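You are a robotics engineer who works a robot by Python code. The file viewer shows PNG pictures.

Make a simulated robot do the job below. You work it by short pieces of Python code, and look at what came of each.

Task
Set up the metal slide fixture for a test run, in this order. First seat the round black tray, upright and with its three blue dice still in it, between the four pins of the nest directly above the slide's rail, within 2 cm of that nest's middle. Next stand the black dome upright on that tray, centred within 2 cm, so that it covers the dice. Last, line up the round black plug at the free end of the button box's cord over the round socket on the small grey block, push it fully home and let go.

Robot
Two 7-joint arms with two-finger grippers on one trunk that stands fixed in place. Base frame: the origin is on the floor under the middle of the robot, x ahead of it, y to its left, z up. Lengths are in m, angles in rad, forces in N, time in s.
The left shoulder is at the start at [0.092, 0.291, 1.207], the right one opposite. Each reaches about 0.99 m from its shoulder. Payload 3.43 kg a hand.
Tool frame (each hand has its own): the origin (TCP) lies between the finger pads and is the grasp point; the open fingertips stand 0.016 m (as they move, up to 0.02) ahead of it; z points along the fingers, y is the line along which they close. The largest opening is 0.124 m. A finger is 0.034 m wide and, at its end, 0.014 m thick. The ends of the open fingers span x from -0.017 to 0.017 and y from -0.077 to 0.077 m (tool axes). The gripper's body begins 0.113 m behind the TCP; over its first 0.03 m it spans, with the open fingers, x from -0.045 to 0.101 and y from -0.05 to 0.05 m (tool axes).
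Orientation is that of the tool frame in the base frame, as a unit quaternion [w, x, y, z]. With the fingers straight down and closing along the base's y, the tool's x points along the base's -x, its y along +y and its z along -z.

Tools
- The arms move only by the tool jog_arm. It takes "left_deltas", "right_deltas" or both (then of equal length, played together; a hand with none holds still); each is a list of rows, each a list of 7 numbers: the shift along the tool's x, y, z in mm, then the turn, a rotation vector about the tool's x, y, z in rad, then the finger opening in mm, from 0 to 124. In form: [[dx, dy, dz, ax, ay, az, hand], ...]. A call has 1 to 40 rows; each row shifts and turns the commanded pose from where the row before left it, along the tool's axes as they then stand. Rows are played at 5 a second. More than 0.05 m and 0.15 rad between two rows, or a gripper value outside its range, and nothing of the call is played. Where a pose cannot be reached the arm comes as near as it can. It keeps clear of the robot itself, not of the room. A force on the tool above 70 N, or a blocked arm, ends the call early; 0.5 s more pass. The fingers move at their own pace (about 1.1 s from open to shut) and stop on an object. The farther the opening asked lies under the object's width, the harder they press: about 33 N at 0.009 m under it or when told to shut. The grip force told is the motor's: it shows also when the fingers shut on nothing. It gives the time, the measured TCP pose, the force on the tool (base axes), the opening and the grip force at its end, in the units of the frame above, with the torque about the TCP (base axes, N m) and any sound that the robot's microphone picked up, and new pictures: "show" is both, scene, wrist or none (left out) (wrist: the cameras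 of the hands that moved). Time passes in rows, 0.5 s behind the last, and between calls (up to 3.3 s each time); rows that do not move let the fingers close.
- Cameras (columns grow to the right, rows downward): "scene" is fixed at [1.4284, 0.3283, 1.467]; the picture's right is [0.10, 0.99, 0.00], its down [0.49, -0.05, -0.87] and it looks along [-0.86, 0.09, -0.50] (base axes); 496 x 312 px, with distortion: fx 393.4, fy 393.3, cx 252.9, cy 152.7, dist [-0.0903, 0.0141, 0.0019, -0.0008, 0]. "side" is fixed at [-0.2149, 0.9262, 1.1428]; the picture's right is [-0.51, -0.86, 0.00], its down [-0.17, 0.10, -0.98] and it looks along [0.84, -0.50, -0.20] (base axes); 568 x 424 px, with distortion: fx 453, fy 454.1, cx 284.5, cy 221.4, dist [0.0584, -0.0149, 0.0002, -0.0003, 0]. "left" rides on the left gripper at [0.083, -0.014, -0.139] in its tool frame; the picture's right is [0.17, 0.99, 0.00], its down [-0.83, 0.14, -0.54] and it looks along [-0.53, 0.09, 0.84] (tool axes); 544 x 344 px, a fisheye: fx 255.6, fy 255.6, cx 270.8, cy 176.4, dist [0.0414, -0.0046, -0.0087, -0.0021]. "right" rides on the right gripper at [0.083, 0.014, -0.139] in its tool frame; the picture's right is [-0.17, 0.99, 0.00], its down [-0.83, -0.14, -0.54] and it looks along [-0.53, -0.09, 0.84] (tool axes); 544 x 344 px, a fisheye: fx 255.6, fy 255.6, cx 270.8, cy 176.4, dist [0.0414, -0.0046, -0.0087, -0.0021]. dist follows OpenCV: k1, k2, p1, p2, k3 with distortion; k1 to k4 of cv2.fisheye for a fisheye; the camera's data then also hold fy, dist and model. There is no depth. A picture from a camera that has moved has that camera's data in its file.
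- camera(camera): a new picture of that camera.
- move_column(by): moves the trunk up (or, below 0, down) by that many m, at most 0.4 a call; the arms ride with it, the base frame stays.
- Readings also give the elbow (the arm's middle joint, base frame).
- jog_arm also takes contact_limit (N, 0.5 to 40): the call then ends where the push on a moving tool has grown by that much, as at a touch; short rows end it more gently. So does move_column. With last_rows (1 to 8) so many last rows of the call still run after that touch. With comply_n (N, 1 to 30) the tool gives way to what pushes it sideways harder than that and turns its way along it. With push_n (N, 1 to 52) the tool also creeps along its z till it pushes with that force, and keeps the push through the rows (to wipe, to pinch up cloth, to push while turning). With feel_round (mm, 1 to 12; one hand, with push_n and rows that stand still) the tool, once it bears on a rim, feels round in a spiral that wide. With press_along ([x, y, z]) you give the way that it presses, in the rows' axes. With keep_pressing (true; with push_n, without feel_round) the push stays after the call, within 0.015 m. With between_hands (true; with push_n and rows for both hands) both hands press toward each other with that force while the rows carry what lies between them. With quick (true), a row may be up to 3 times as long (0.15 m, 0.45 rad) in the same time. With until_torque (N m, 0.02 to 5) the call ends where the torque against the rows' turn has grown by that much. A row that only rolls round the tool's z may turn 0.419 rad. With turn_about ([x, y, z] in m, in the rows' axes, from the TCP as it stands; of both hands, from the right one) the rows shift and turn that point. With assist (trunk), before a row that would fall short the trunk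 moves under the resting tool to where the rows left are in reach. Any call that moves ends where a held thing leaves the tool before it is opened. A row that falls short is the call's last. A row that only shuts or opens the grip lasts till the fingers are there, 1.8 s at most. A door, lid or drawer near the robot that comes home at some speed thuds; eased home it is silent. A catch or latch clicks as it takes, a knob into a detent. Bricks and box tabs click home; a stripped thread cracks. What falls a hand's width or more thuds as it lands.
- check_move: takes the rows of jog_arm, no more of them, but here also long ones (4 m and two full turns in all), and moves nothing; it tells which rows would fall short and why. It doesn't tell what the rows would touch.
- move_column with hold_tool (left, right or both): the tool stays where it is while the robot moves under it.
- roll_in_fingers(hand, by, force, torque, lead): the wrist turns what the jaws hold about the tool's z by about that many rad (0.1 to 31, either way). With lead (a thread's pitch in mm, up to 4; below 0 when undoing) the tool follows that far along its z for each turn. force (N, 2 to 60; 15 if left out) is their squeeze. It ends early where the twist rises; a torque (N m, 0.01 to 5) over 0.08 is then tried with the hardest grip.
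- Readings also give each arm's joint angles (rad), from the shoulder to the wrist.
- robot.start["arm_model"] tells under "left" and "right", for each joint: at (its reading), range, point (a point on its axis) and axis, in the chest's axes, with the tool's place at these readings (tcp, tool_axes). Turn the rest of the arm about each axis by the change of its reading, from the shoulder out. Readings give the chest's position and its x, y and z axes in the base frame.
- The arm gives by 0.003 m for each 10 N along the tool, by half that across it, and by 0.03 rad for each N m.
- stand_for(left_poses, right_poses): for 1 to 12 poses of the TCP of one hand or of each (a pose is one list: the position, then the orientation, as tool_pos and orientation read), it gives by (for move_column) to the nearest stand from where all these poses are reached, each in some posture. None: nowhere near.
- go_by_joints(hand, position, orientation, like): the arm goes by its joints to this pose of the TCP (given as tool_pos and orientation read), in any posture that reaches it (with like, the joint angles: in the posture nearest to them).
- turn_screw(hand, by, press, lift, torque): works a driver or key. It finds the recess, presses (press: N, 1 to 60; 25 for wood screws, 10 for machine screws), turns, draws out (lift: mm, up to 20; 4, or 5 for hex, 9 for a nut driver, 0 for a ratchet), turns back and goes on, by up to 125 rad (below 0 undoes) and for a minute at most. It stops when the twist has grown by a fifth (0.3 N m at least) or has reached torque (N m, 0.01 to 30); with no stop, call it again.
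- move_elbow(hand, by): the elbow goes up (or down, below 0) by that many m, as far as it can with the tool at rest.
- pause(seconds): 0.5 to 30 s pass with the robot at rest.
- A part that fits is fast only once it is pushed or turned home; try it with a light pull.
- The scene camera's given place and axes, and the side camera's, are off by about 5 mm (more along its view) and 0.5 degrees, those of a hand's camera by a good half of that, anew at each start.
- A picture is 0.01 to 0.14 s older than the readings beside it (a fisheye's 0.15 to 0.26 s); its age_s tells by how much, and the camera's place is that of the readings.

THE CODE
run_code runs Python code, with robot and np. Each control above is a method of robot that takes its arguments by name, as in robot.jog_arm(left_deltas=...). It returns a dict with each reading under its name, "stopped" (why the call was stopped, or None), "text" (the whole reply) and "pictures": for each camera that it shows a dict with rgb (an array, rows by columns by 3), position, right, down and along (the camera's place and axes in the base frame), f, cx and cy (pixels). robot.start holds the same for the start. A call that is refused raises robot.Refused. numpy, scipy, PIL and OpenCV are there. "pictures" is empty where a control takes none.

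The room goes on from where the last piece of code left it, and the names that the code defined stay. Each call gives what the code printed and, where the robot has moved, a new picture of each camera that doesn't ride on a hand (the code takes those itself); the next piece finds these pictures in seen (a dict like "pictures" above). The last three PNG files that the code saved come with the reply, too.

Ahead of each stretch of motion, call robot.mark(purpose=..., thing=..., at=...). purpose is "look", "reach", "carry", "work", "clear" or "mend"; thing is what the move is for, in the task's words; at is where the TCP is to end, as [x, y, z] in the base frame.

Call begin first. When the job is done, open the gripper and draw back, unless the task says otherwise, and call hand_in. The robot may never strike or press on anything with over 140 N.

Request:
begin()

```text
The code runs in /workdir/runs/start0.
time_s: 0.0
left_tool_pos: [0.3523, 0.4761, 1.0973]
left_orientation: [0.0, 0.001, 1.0, 0.0]
left_force: [0.1, -0.4, 0.2]
left_wrist_torque: [0.0, -0.01, -0.02]
left_gripper_width: 0.1241
left_grip_force: 0.2
left_joint angles: [0.693, 2.131, 0.253, 2.328, -1.412, 0.653, 2.421]
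left_elbow: [0.0987, 0.6124, 1.4197]
right_tool_pos: [0.429, 0.0648, 1.1641]
right_orientation: [0.0, 0.0, 1.0, 0.001]
right_force: [-1.1, 0.5, -0.7]
right_wrist_torque: [-0.01, 0.01, -0.01]
right_gripper_width: 0.1238
right_grip_force: 0.0
right_joint angles: [2.908, -0.103, -1.59, 1.566, -1.459, 0.757, -3.007]
right_elbow: [0.3679, -0.218, 1.4675]
trunk travel left (down, up): [-0.361, 0.23]
chest position: [0.0754, -0.0003, 1.2183]
chest axes: [[0.84, -0.0002, -0.5426], [0.0002, 1.0, 0.0], [0.5426, -0.0001, 0.84]]
at 0 s; pictures: scene, side
```

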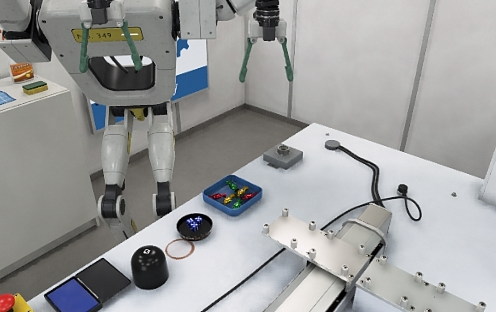

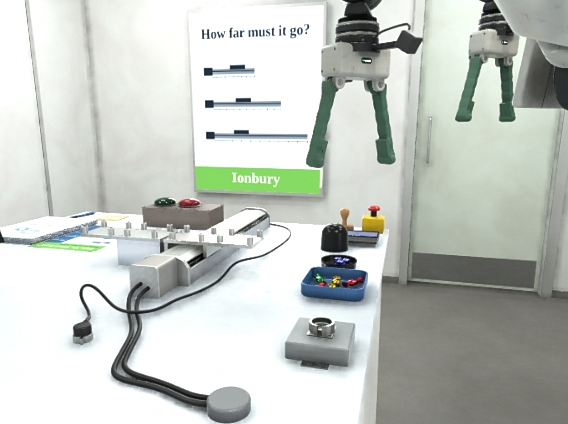

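```python
import cv2, numpy as np
from PIL import Image
print(robot.start.keys())
print(robot.start['text'])
print(robot.start['arm_model'])
P={}
for c in ['scene','side','left','right']:
    r=robot.camera(camera=c)
    P[c]=r['pictures'][c]
    print({k:v for k,v in P[c].items() if k!='rgb'})
def save(p,name,s=3,box=None):
    a=p['rgb'] if isinstance(p,dict) else p
    if box: a=a[box[1]:box[3],box[0]:box[2]]
    a=cv2.resize(np.ascontiguousarray(a),None,fx=s,fy=s,interpolation=cv2.INTER_CUBIC)
    Image.fromarray(a).save(name)
save(P['scene'],'scene.png');save(P['left'],'left.png');save(P['right'],'right.png')
```

```text
dict_keys(['stopped', 'text', 'time_s', 'left_tool_pos', 'left_orientation', 'left_force', 'left_wrist_torque', 'left_gripper_width', 'left_grip_force', 'left_joint angles', 'left_elbow', 'right_tool_pos', 'right_orientation', 'right_force', 'right_wrist_torque', 'right_gripper_width', 'right_grip_force', 'right_joint angles', 'right_elbow', 'trunk travel left (down, up)', 'chest position', 'chest axes', 'pictures', 'arm_model'])
time_s: 0.0
left_tool_pos: [0.3523, 0.4761, 1.0973]
left_orientation: [0.0, 0.001, 1.0, 0.0]
left_force: [0.1, -0.4, 0.2]
left_wrist_torque: [0.0, -0.01, -0.02]
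left_gripper_width: 0.1241
left_grip_force: 0.2
left_joint angles: [0.693, 2.131, 0.253, 2.328, -1.412, 0.653, 2.421]
left_elbow: [0.0987, 0.6124, 1.4197]
right_tool_pos: [0.429, 0.0648, 1.1641]
right_orientation: [0.0, 0.0, 1.0, 0.001]
right_force: [-1.1, 0.5, -0.7]
right_wrist_torque: [-0.01, 0.01, -0.01]
right_gripper_width: 0.1238
right_grip_force: 0.0
right_joint angles: [2.908, -0.103, -1.59, 1.566, -1.459, 0.757, -3.007]
right_elbow: [0.3679, -0.218, 1.4675]
trunk travel left (down, up): [-0.361, 0.23]
chest position: [0.0754, -0.0003, 1.2183]
chest axes: [[0.84, -0.0002, -0.5426], [0.0002, 1.0, 0.0], [0.5426, -0.0001, 0.84]]
{'left': {'at': [0.69359, 2.13122, 0.25237, 2.32757, -1.41232, 0.65293, 2.42007], 'range': [[-1.15192, 2.96706], [-0.40143, 2.56563], [-2.56563, 2.56563], [0.03491, 2.51327], [-1.46608, 1.46608], [-2.00713, 2.00713], [-3.00197, 3.00197]], 'point': [[0.02, 0.2161, 0.0], [0.02, 0.291, 0.0], [-0.0192, 0.3887, 0.0472], [-0.0912, 0.6126, 0.1824], [0.1002, 0.4431, 0.2883], [0.1656, 0.4753, 0.2546], [0.1954, 0.4753, 0.2084]], 'axis': [[0.0, -1.0, 0.0], [0.7689, 0.0, 0.6393], [0.3399, -0.847, -0.4088], [0.7164, 0.5148, -0.471], [-0.1712, -0.5247, -0.8339], [-0.5549, 0.7508, -0.3584], [-0.5427, -0.0001, 0.8399]], 'slides': [False, False, False, False, False, False, False], 'tcp': [0.2985, 0.4753, 0.0488], 'tool_axes': [[-0.8399, 0.0, -0.5427], [0.0, 1.0, 0.0001], [0.5427, 0.0001, -0.8399]]}, 'right': {'at': [2.90702, -0.10315, -1.5893, 1.56556, -1.45997, 0.75765, -3.00685], 'range': [[-1.15192, 2.96706], [-0.40143, 2.56563], [-2.56563, 2.56563], [0.03491, 2.51327], [-1.46608, 1.46608], [-2.00713, 2.00713], [-3.00197, 3.00197]], 'point': [[0.02, -0.216, 0.0], [0.02, -0.291, 0.0], [0.0467, -0.2791, 0.1117], [0.1087, -0.2194, 0.3689], [0.1149, 0.0573, 0.3727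], [0.1924, 0.0647, 0.3534], [0.2223, 0.0647, 0.3072]], 'axis': [[0.0, -1.0, 0.0], [0.9726, 0.0, -0.2324], [0.2311, 0.103, 0.9675], [-0.9729, 0.0184, 0.2305], [0.2312, 0.0978, 0.968], [-0.1123, 0.991, -0.0733], [0.5433, -0.0005, -0.8396]], 'slides': [False, False, False, False, False, False, False], 'tcp': [0.3255, 0.0646, 0.1477], 'tool_axes': [[-0.8396, 0.0001, -0.5433], [0.0004, 1.0, -0.0003], [0.5433, -0.0005, -0.8396]]}}
{'position': array([1.4284, 0.3283, 1.467 ]), 'right': array([0.102 , 0.9948, 0.    ]), 'down': array([ 0.4948, -0.0507, -0.8675]), 'along': array([-0.863 ,  0.0885, -0.4974]), 'f': 393.4, 'cx': 252.9, 'cy': 152.7, 'fy': 393.3, 'dist': array([-0.0903,  0.0141,  0.0019, -0.0008,  0.    ]), 'model': 'radial', 'age_s': 0.095}
{'position': array([-0.2149,  0.9262,  1.1428]), 'right': array([-0.5084, -0.8611,  0.    ]), 'down': array([-0.1711,  0.101 , -0.9801]), 'along': array([ 0.8439, -0.4983, -0.1987]), 'f': 453.0, 'cx': 284.5, 'cy': 221.4, 'fy': 454.1, 'dist': array([ 0.0584, -0.0149,  0.0002, -0.0003,  0.    ]), 'model': 'radial', 'age_s': 0.092}
{'position': array([0.2698, 0.4624, 1.2364]), 'right': array([-1.658e-01,  9.861e-01, -2.000e-04]), 'down': array([0.8306, 0.1397, 0.5391]), 'along': array([ 0.5317,  0.0892, -0.8422]), 'f': 255.6, 'cx': 270.8, 'cy': 176.4, 'fy': 255.6, 'dist': array([ 0.0414, -0.0046, -0.0087, -0.0021]), 'model': 'fisheye', 'age_s': 0.189}
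{'position': array([0.3464, 0.079 , 1.3044]), 'right': array([1.653e-01, 9.862e-01, 1.000e-04]), 'down': array([ 0.8297, -0.1392,  0.5405]), 'along': array([ 0.5331, -0.0892, -0.8413]), 'f': 255.6, 'cx': 270.8, 'cy': 176.4, 'fy': 255.6, 'dist': array([ 0.0414, -0.0046, -0.0087, -0.0021]), 'model': 'fisheye', 'age_s': 0.212}
at 0 s; pictures: scene.png, left.png, right.png
```

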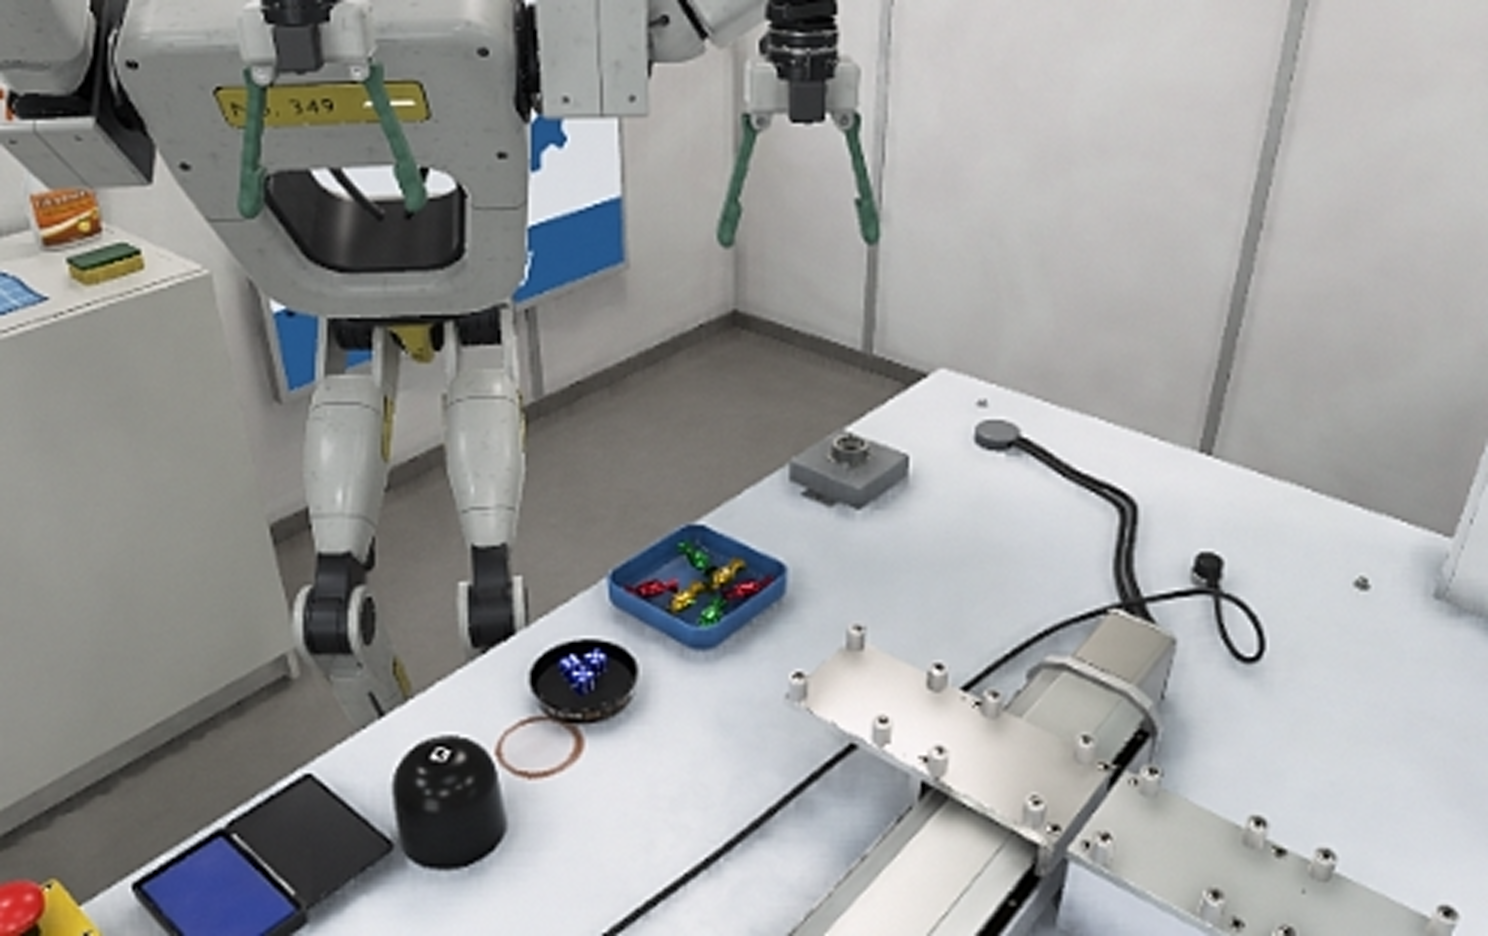

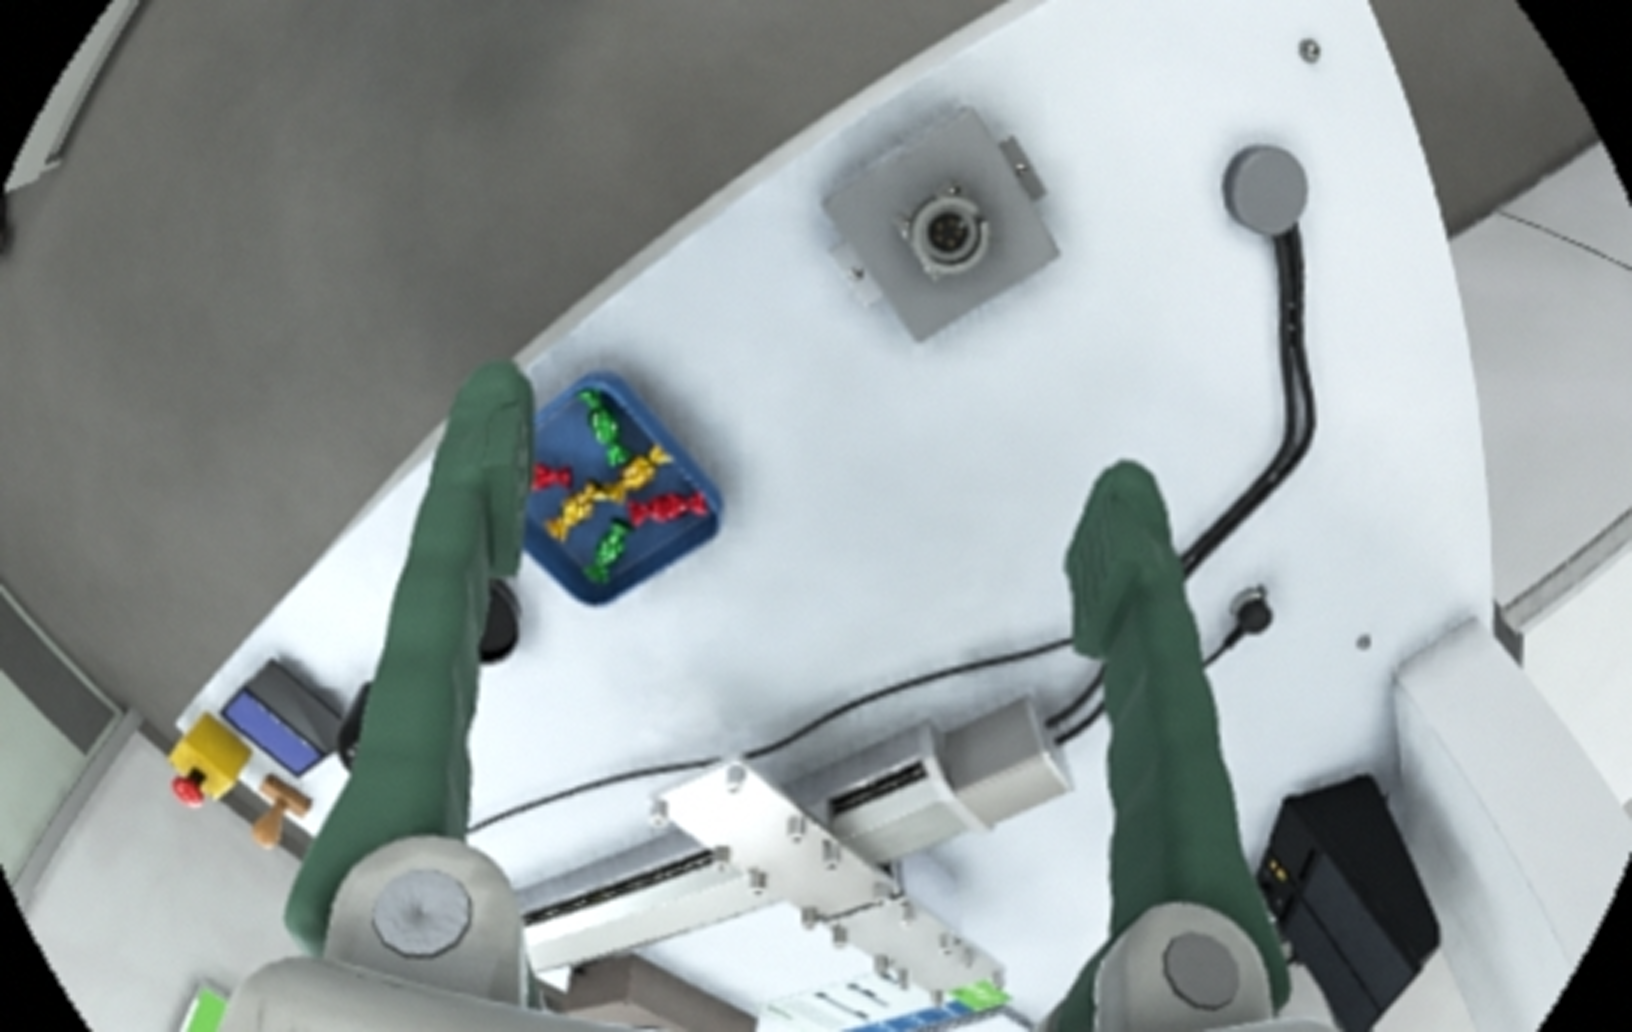

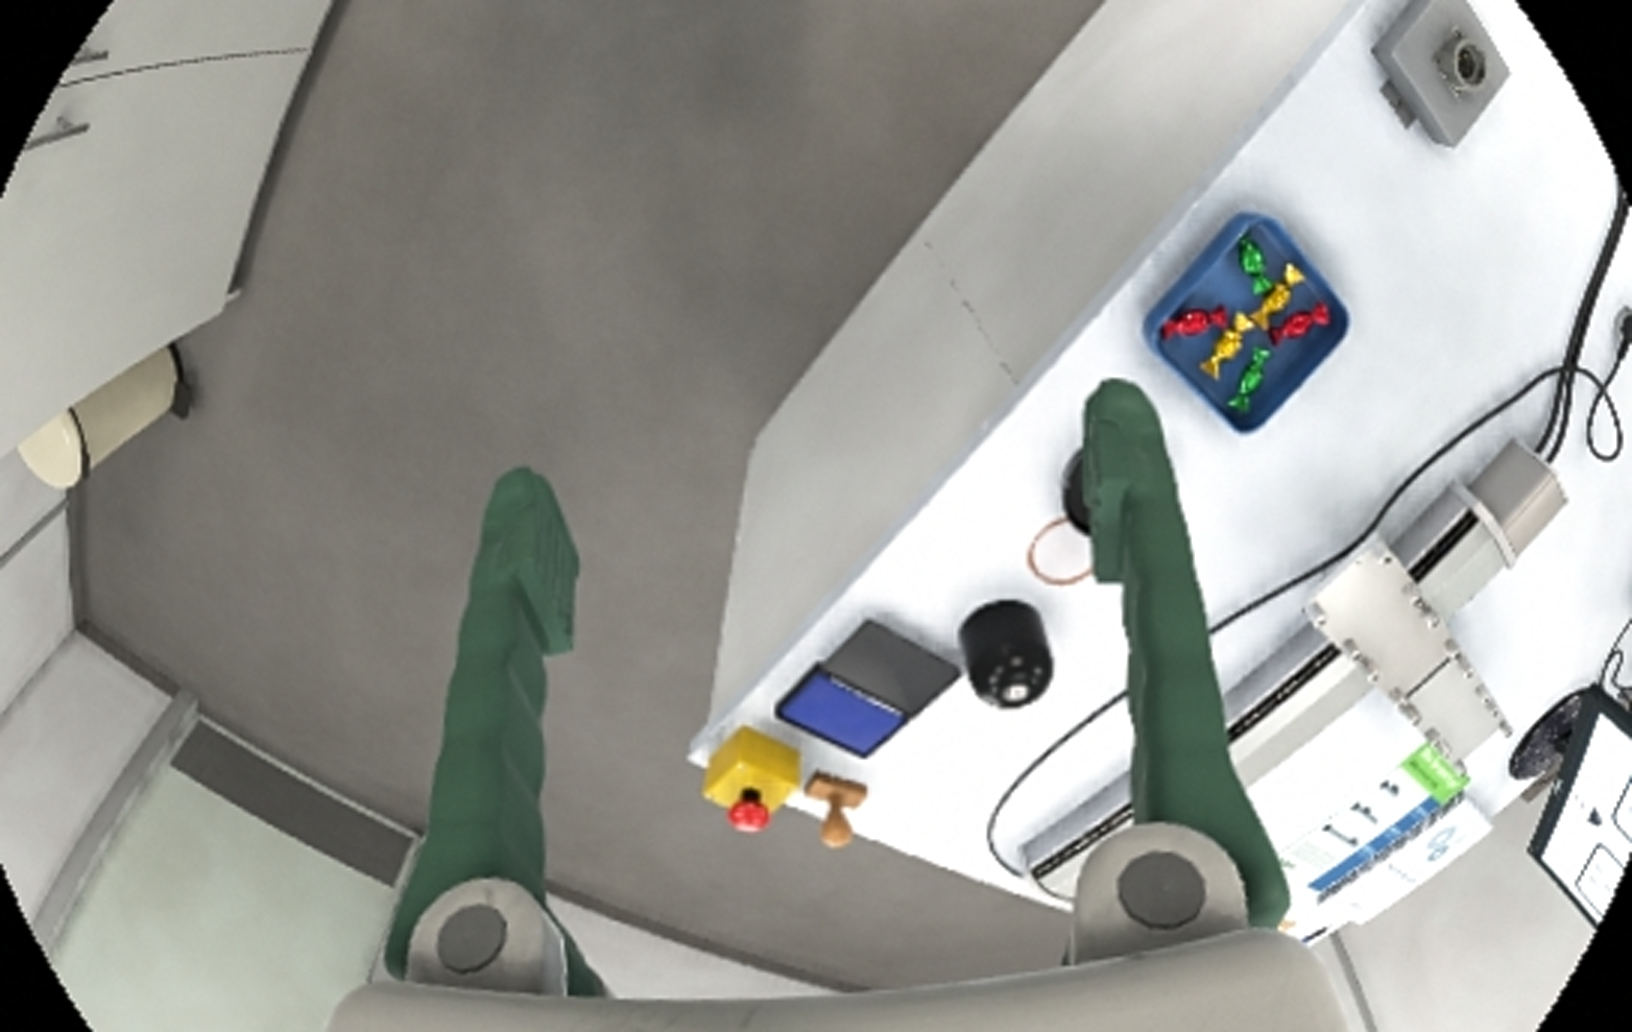

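```python
from scipy.spatial.transform import Rotation as Rot
from scipy.optimize import least_squares
def K(p): return np.array([[p['f'],0,p['cx']],[0,p['fy'],p['cy']],[0,0,1.]])
def RC(p):
    M=np.array([p['right'],p['down'],p['along']],float).T
    u,s,vt=np.linalg.svd(M); return u@vt
def ray(p,uv):
    uv=np.array(uv,float).reshape(-1,1,2)
    if p['model']=='fisheye':
        d=np.array(p['dist']); x=(uv[:,0,0]-p['cx'])/p['f']; y=(uv[:,0,1]-p['cy'])/p['fy']
        td=np.hypot(x,y); t=td.copy()
        for i in range(20):
            f=t*(1+d[0]*t**2+d[1]*t**4+d[2]*t**6+d[3]*t**8)-td
            t-=f/(1+3*d[0]*t**2+5*d[1]*t**4+7*d[2]*t**6+9*d[3]*t**8)
        v=np.stack([np.sin(t)*x/td,np.sin(t)*y/td,np.cos(t)],1)
    else:
        n=cv2.undistortPoints(uv,K(p),np.array(p['dist'],float))[:,0]
        v=np.c_[n,np.ones(len(n))]; v/=np.linalg.norm(v,axis=1)[:,None]
    return (v@RC(p).T).squeeze()
def proj(p,X):
    X=np.array(X,float).reshape(-1,3); c=(X-p['position'])@RC(p)
    if p['model']=='fisheye':
        d=p['dist']; r=np.hypot(c[:,0],c[:,1]); t=np.arctan2(r,c[:,2])
        td=t*(1+d[0]*t**2+d[1]*t**4+d[2]*t**6+d[3]*t**8)
        return np.stack([p['cx']+p['f']*td*c[:,0]/r,p['cy']+p['fy']*td*c[:,1]/r],1).squeeze()
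    return cv2.projectPoints(c,np.zeros(3),np.zeros(3),K(p),np.array(p['dist'],float))[0][:,0].squeeze()
def onz(p,uv,z):
    d=np.atleast_2d(ray(p,uv)); t=(z-p['position'][2])/d[:,2]
    return (p['position']+d*t[:,None]).squeeze()
def tri(obs):
    A=np.zeros((3,3));b=np.zeros(3)
    for p,uv in obs:
        d=ray(p,uv);M=np.eye(3)-np.outer(d,d);A+=M;b+=M@p['position']
    X=np.linalg.solve(A,b)
    return X,[np.round(proj(p,X)-uv,1) for p,uv in obs]
def crop(p,box,s=8,grid=10,gamma=1.0,pts=None):
    a=p['rgb'] if isinstance(p,dict) else p
    x0,y0,x1,y1=box
    a=np.ascontiguousarray(a[y0:y1,x0:x1]).astype(np.float32)
    a=cv2.resize(a,None,fx=s,fy=s,interpolation=cv2.INTER_CUBIC)
    a=(255*(np.clip(a,0,255)/255)**gamma).astype(np.uint8)
    if grid:
        for x in range((x0//grid+1)*grid,x1,grid):
            X=int((x-x0+.5)*s); cv2.line(a,(X,0),(X,10),(255,0,0),1); cv2.putText(a,str(x),(X-12,22),0,0.4,(255,0,0),1)
        for y in range((y0//grid+1)*grid,y1,grid):
            Y=int((y-y0+.5)*s); cv2.line(a,(0,Y),(10,Y),(255,0,0),1); cv2.putText(a,str(y),(12,Y+4),0,0.4,(255,0,0),1)
    if pts is not None:
        for q in np.array(pts).reshape(-1,2):
            cv2.circle(a,(int((q[0]-x0+.5)*s),int((q[1]-y0+.5)*s)),1,(0,255,0),-1)
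    return a
def sv(a,n): Image.fromarray(a).save(n)
np.set_printoptions(precision=4,suppress=True,linewidth=150)
def avgpic(c,n=6):
    ps=[robot.camera(camera=c)['pictures'][c] for i in range(n)]
    p=dict(ps[-1]); p['rgb']=np.mean([q['rgb'].astype(float) for q in ps],0).round().astype(np.uint8); 
    print(c,np.std(ps[0]['rgb'].astype(float)-ps[-1]['rgb']))
    return p
P={c:avgpic(c) for c in P}
sv(crop(P['scene'],(250,170,496,312),6),'a.png')
sv(crop(P['side'],(50,185,400,380),4,20),'b.png')
sv(crop(P['scene'],(110,130,320,300),7),'c.png')
```

```text
scene 1.0824079724065554
side 1.103540039668598
left 1.1206656370605534
right 2.613687412013634
at 0 s; pictures: a.png, b.png, c.png
```

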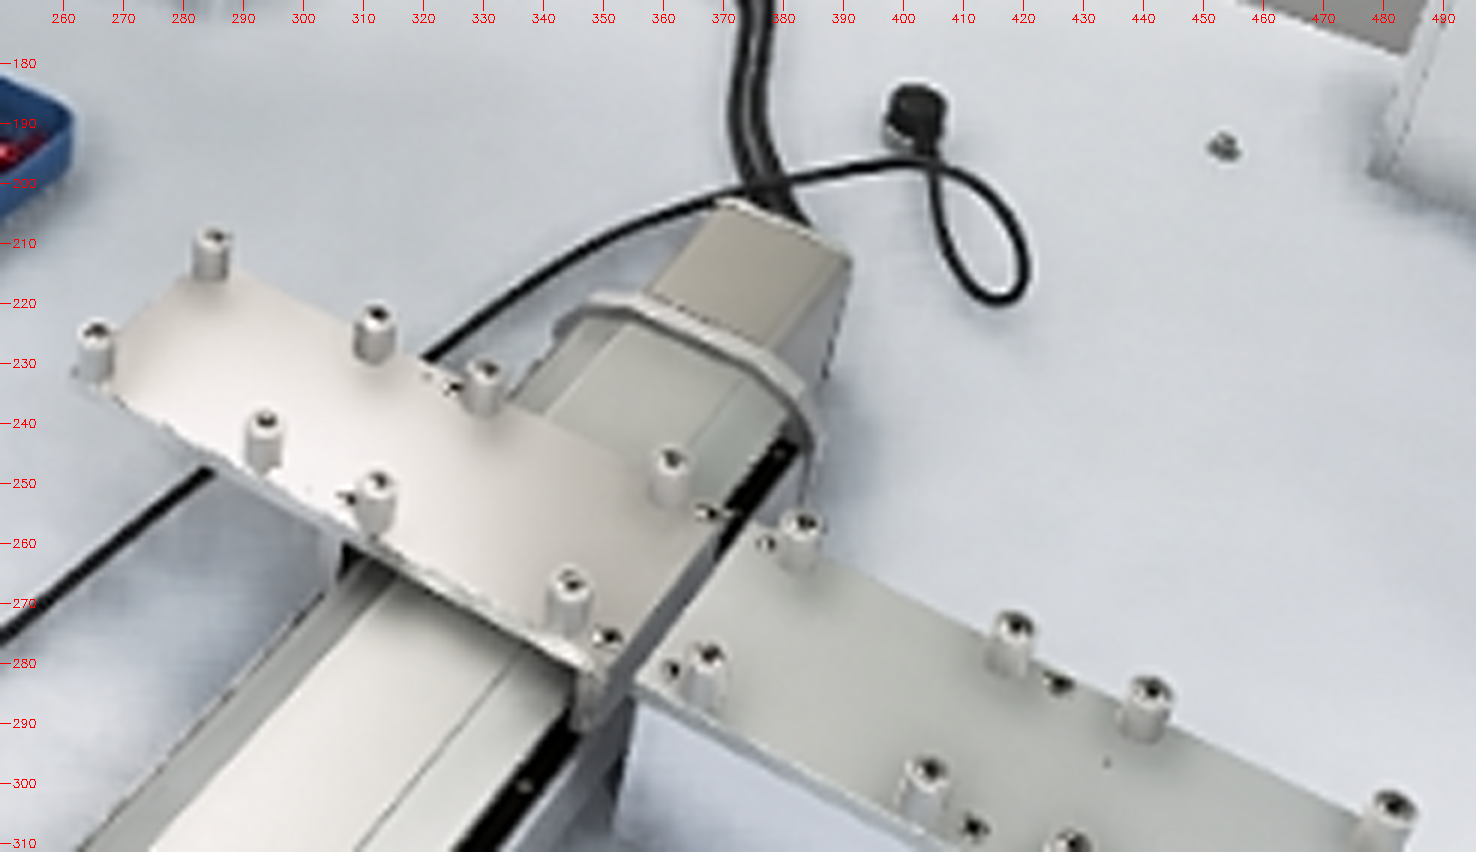

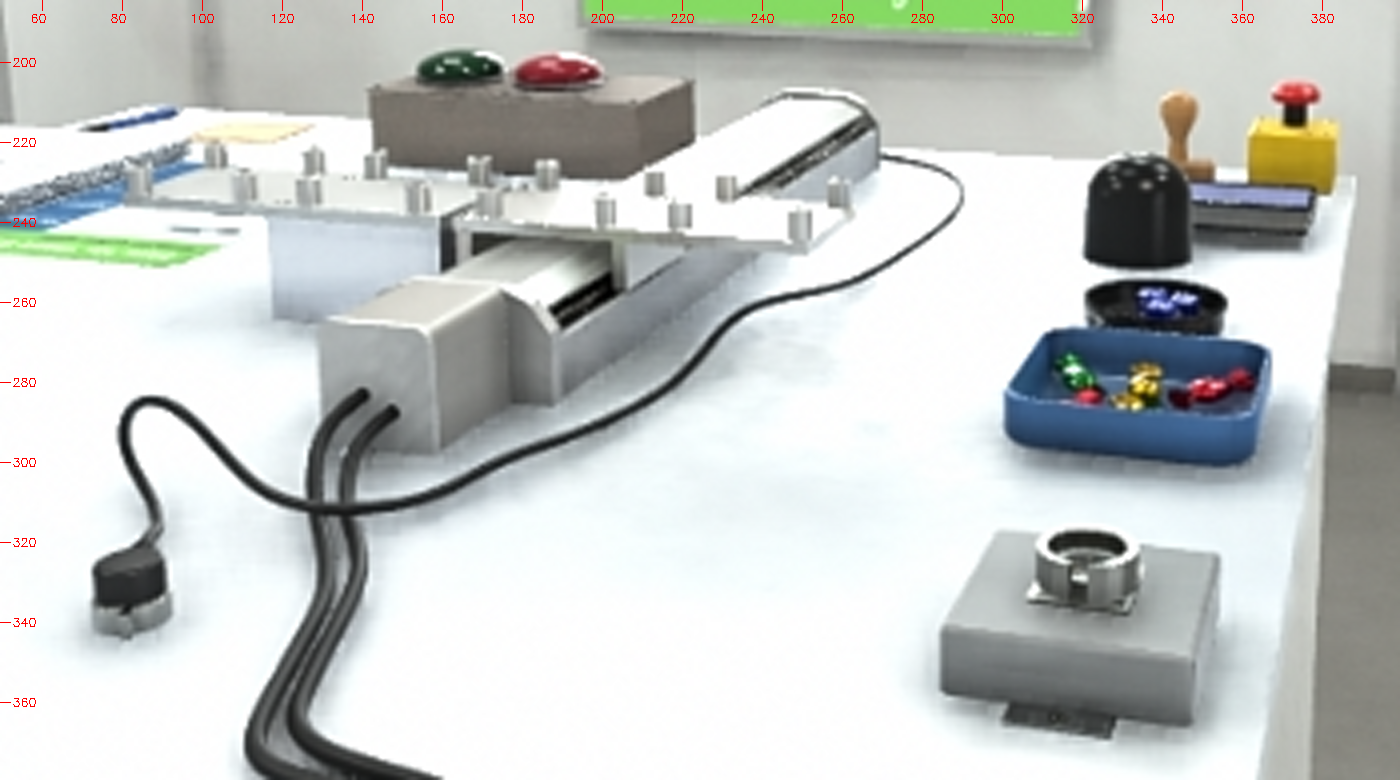

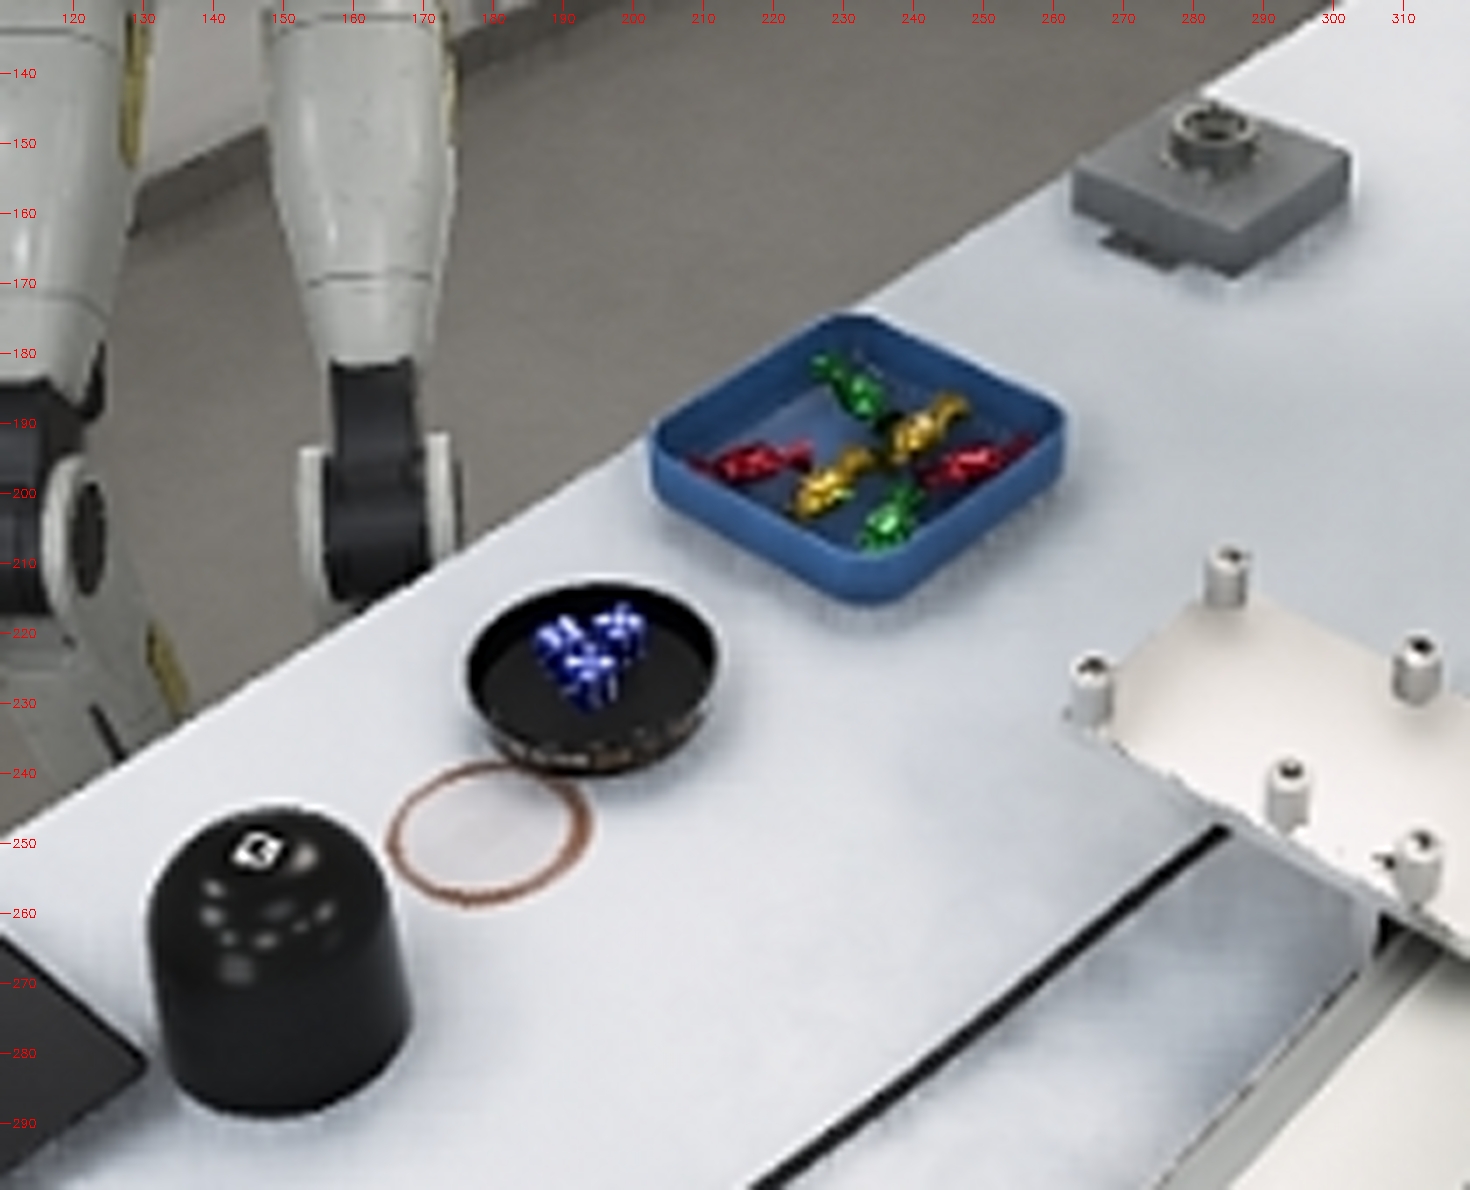

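```python
sv(crop(P['left'],(260,0,460,130),8),'a.png')
sv(crop(P['left'],(200,180,460,344),6),'b.png')
sv(crop(P['right'],(300,130,520,270),7),'c.png')
```

```text
at 0 s; pictures: a.png, b.png, c.png
```

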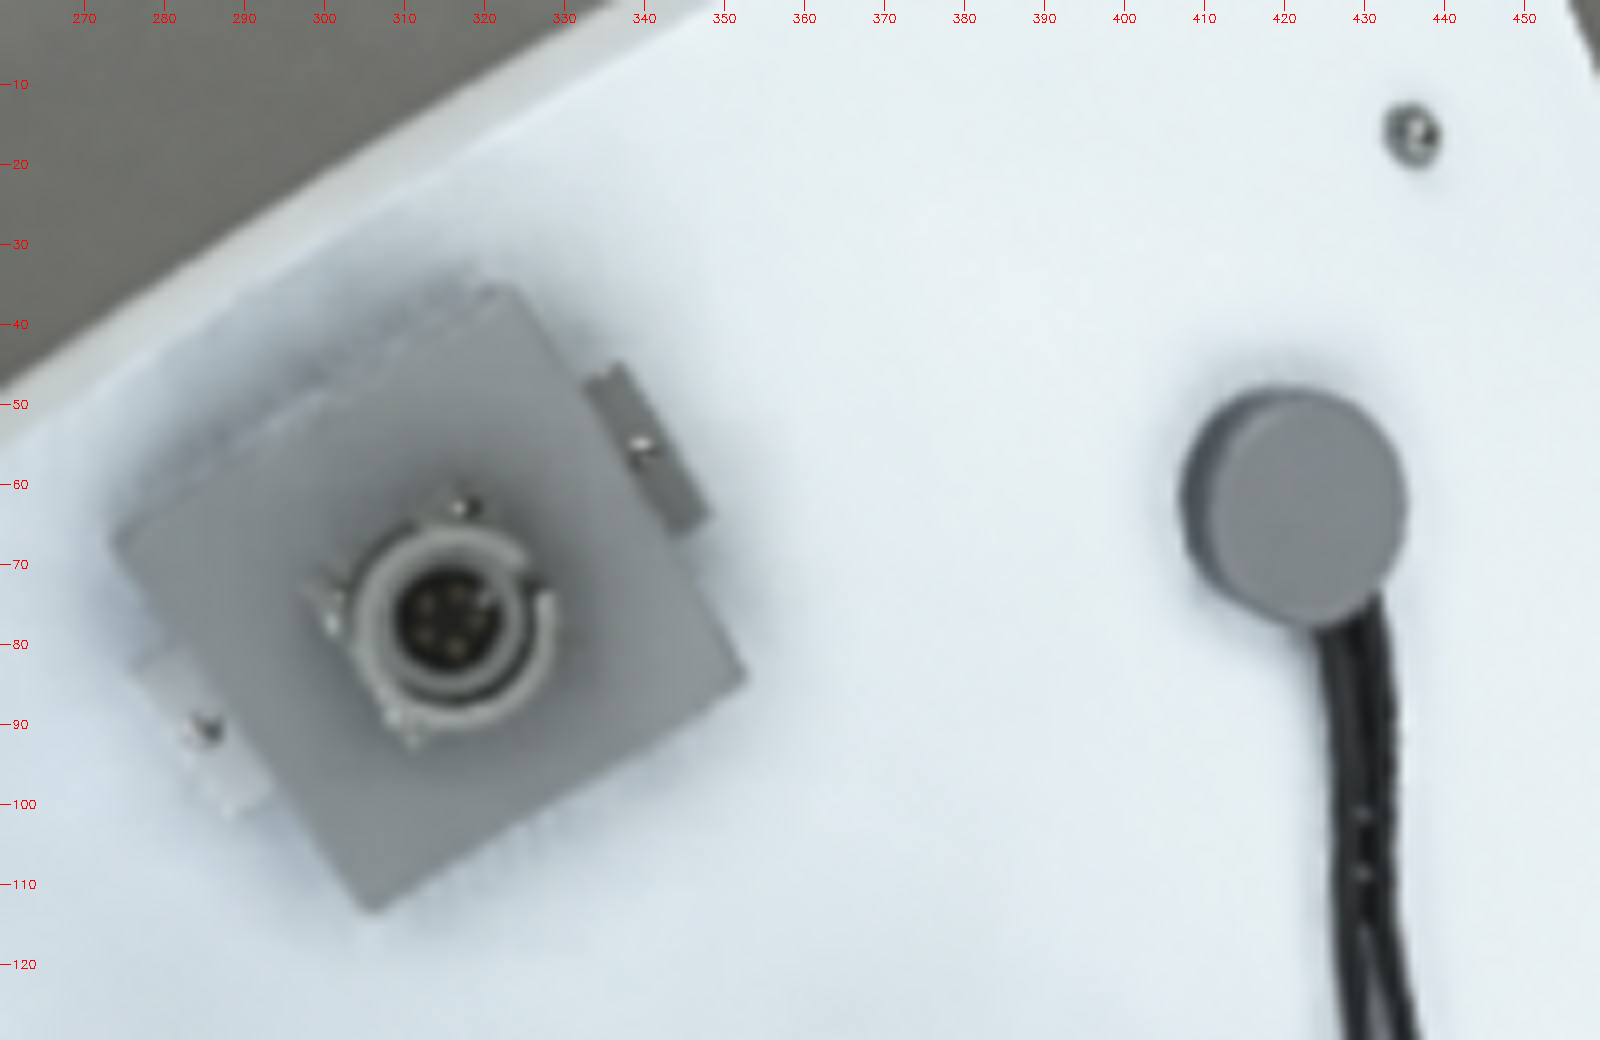

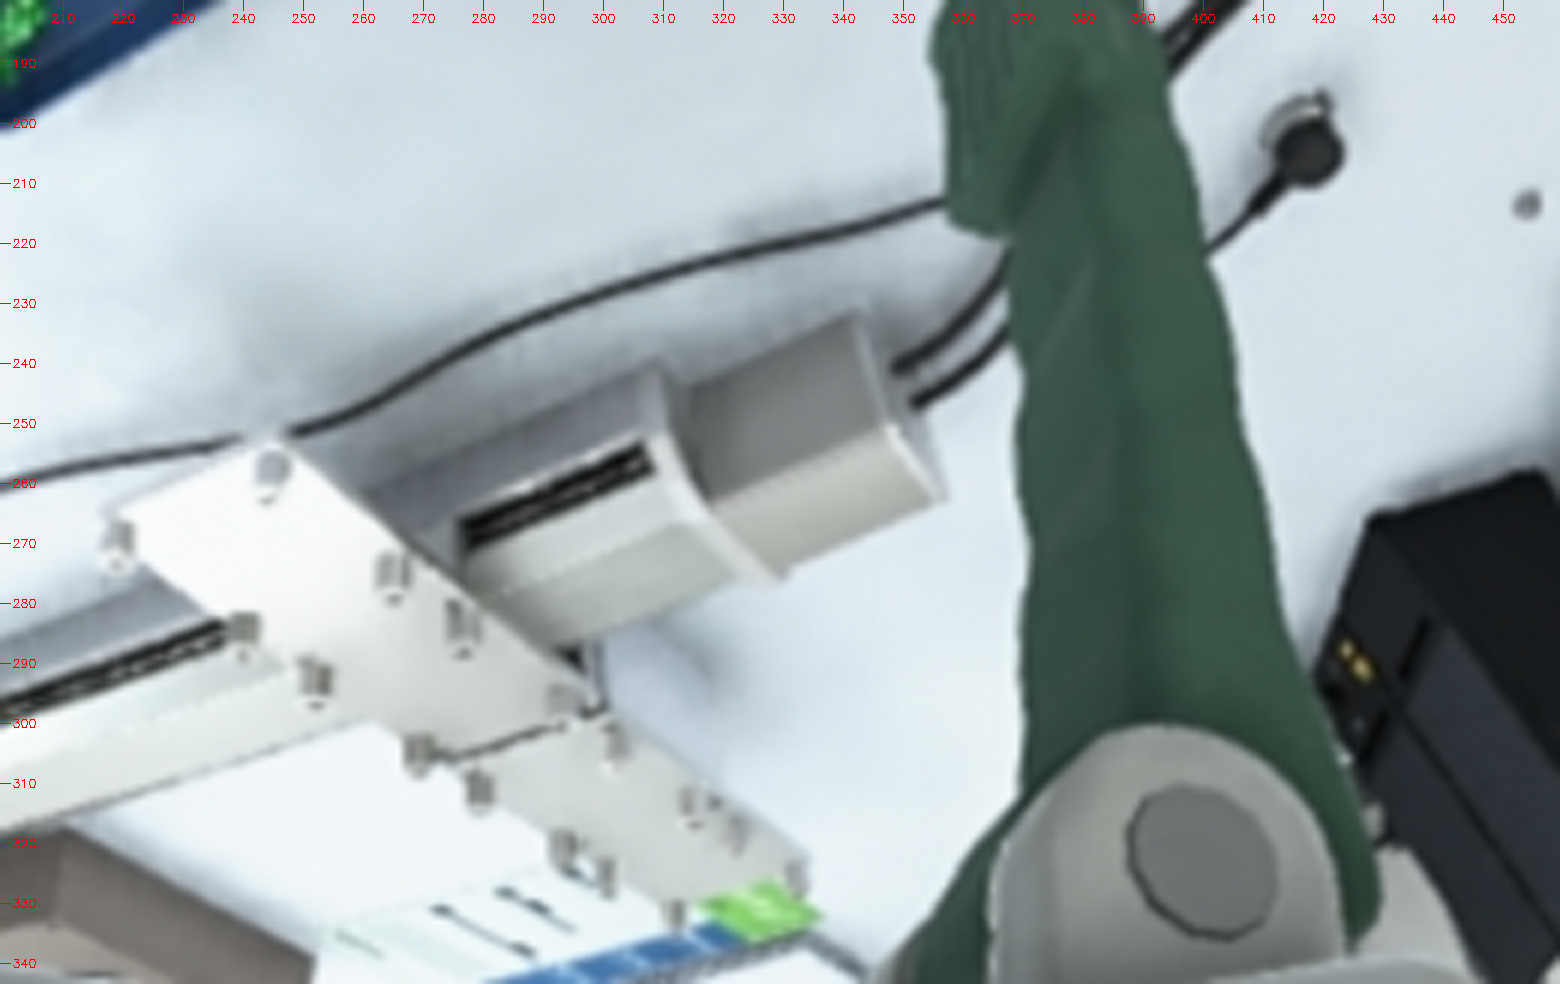

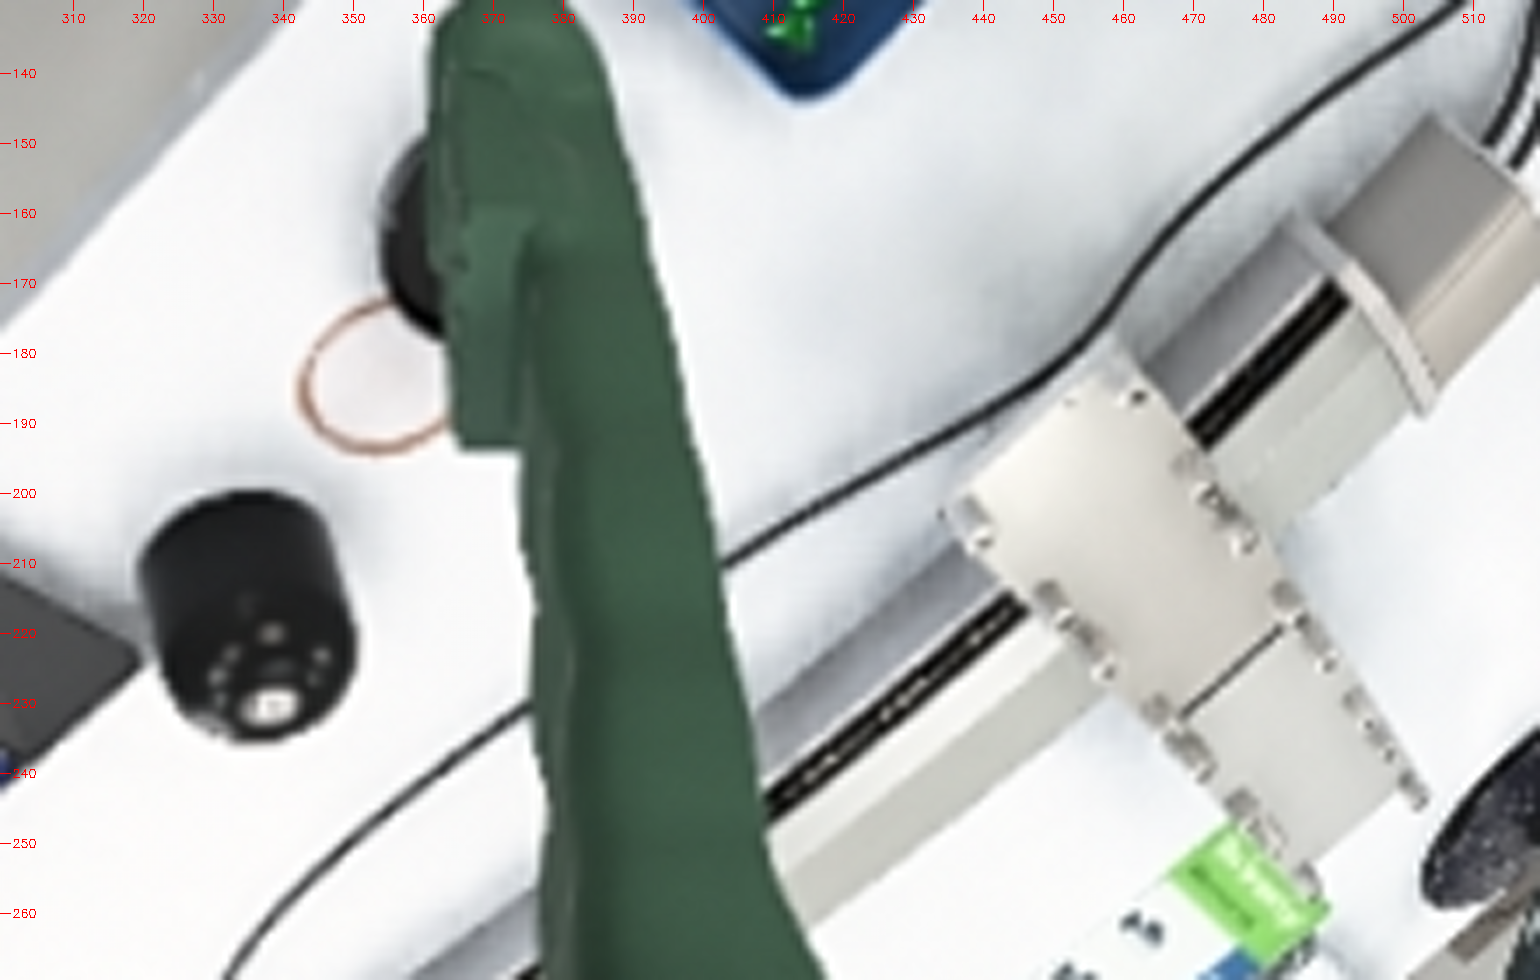

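```python
sv(np.hstack([crop(P['side'],(60,295,110,355),14,gamma=0.8),crop(P['side'],(278,310,360,370),14)]),'a.png')
sv(crop(P['side'],(300,210,380,290),12,gamma=0.6),'b.png')
sv(np.hstack([crop(P['right'],(450,0,520,60),12),crop(P['left'],(390,180,440,240),12,gamma=0.7)]),'c.png')
```

```text
at 0 s; pictures: a.png, b.png, c.png
```

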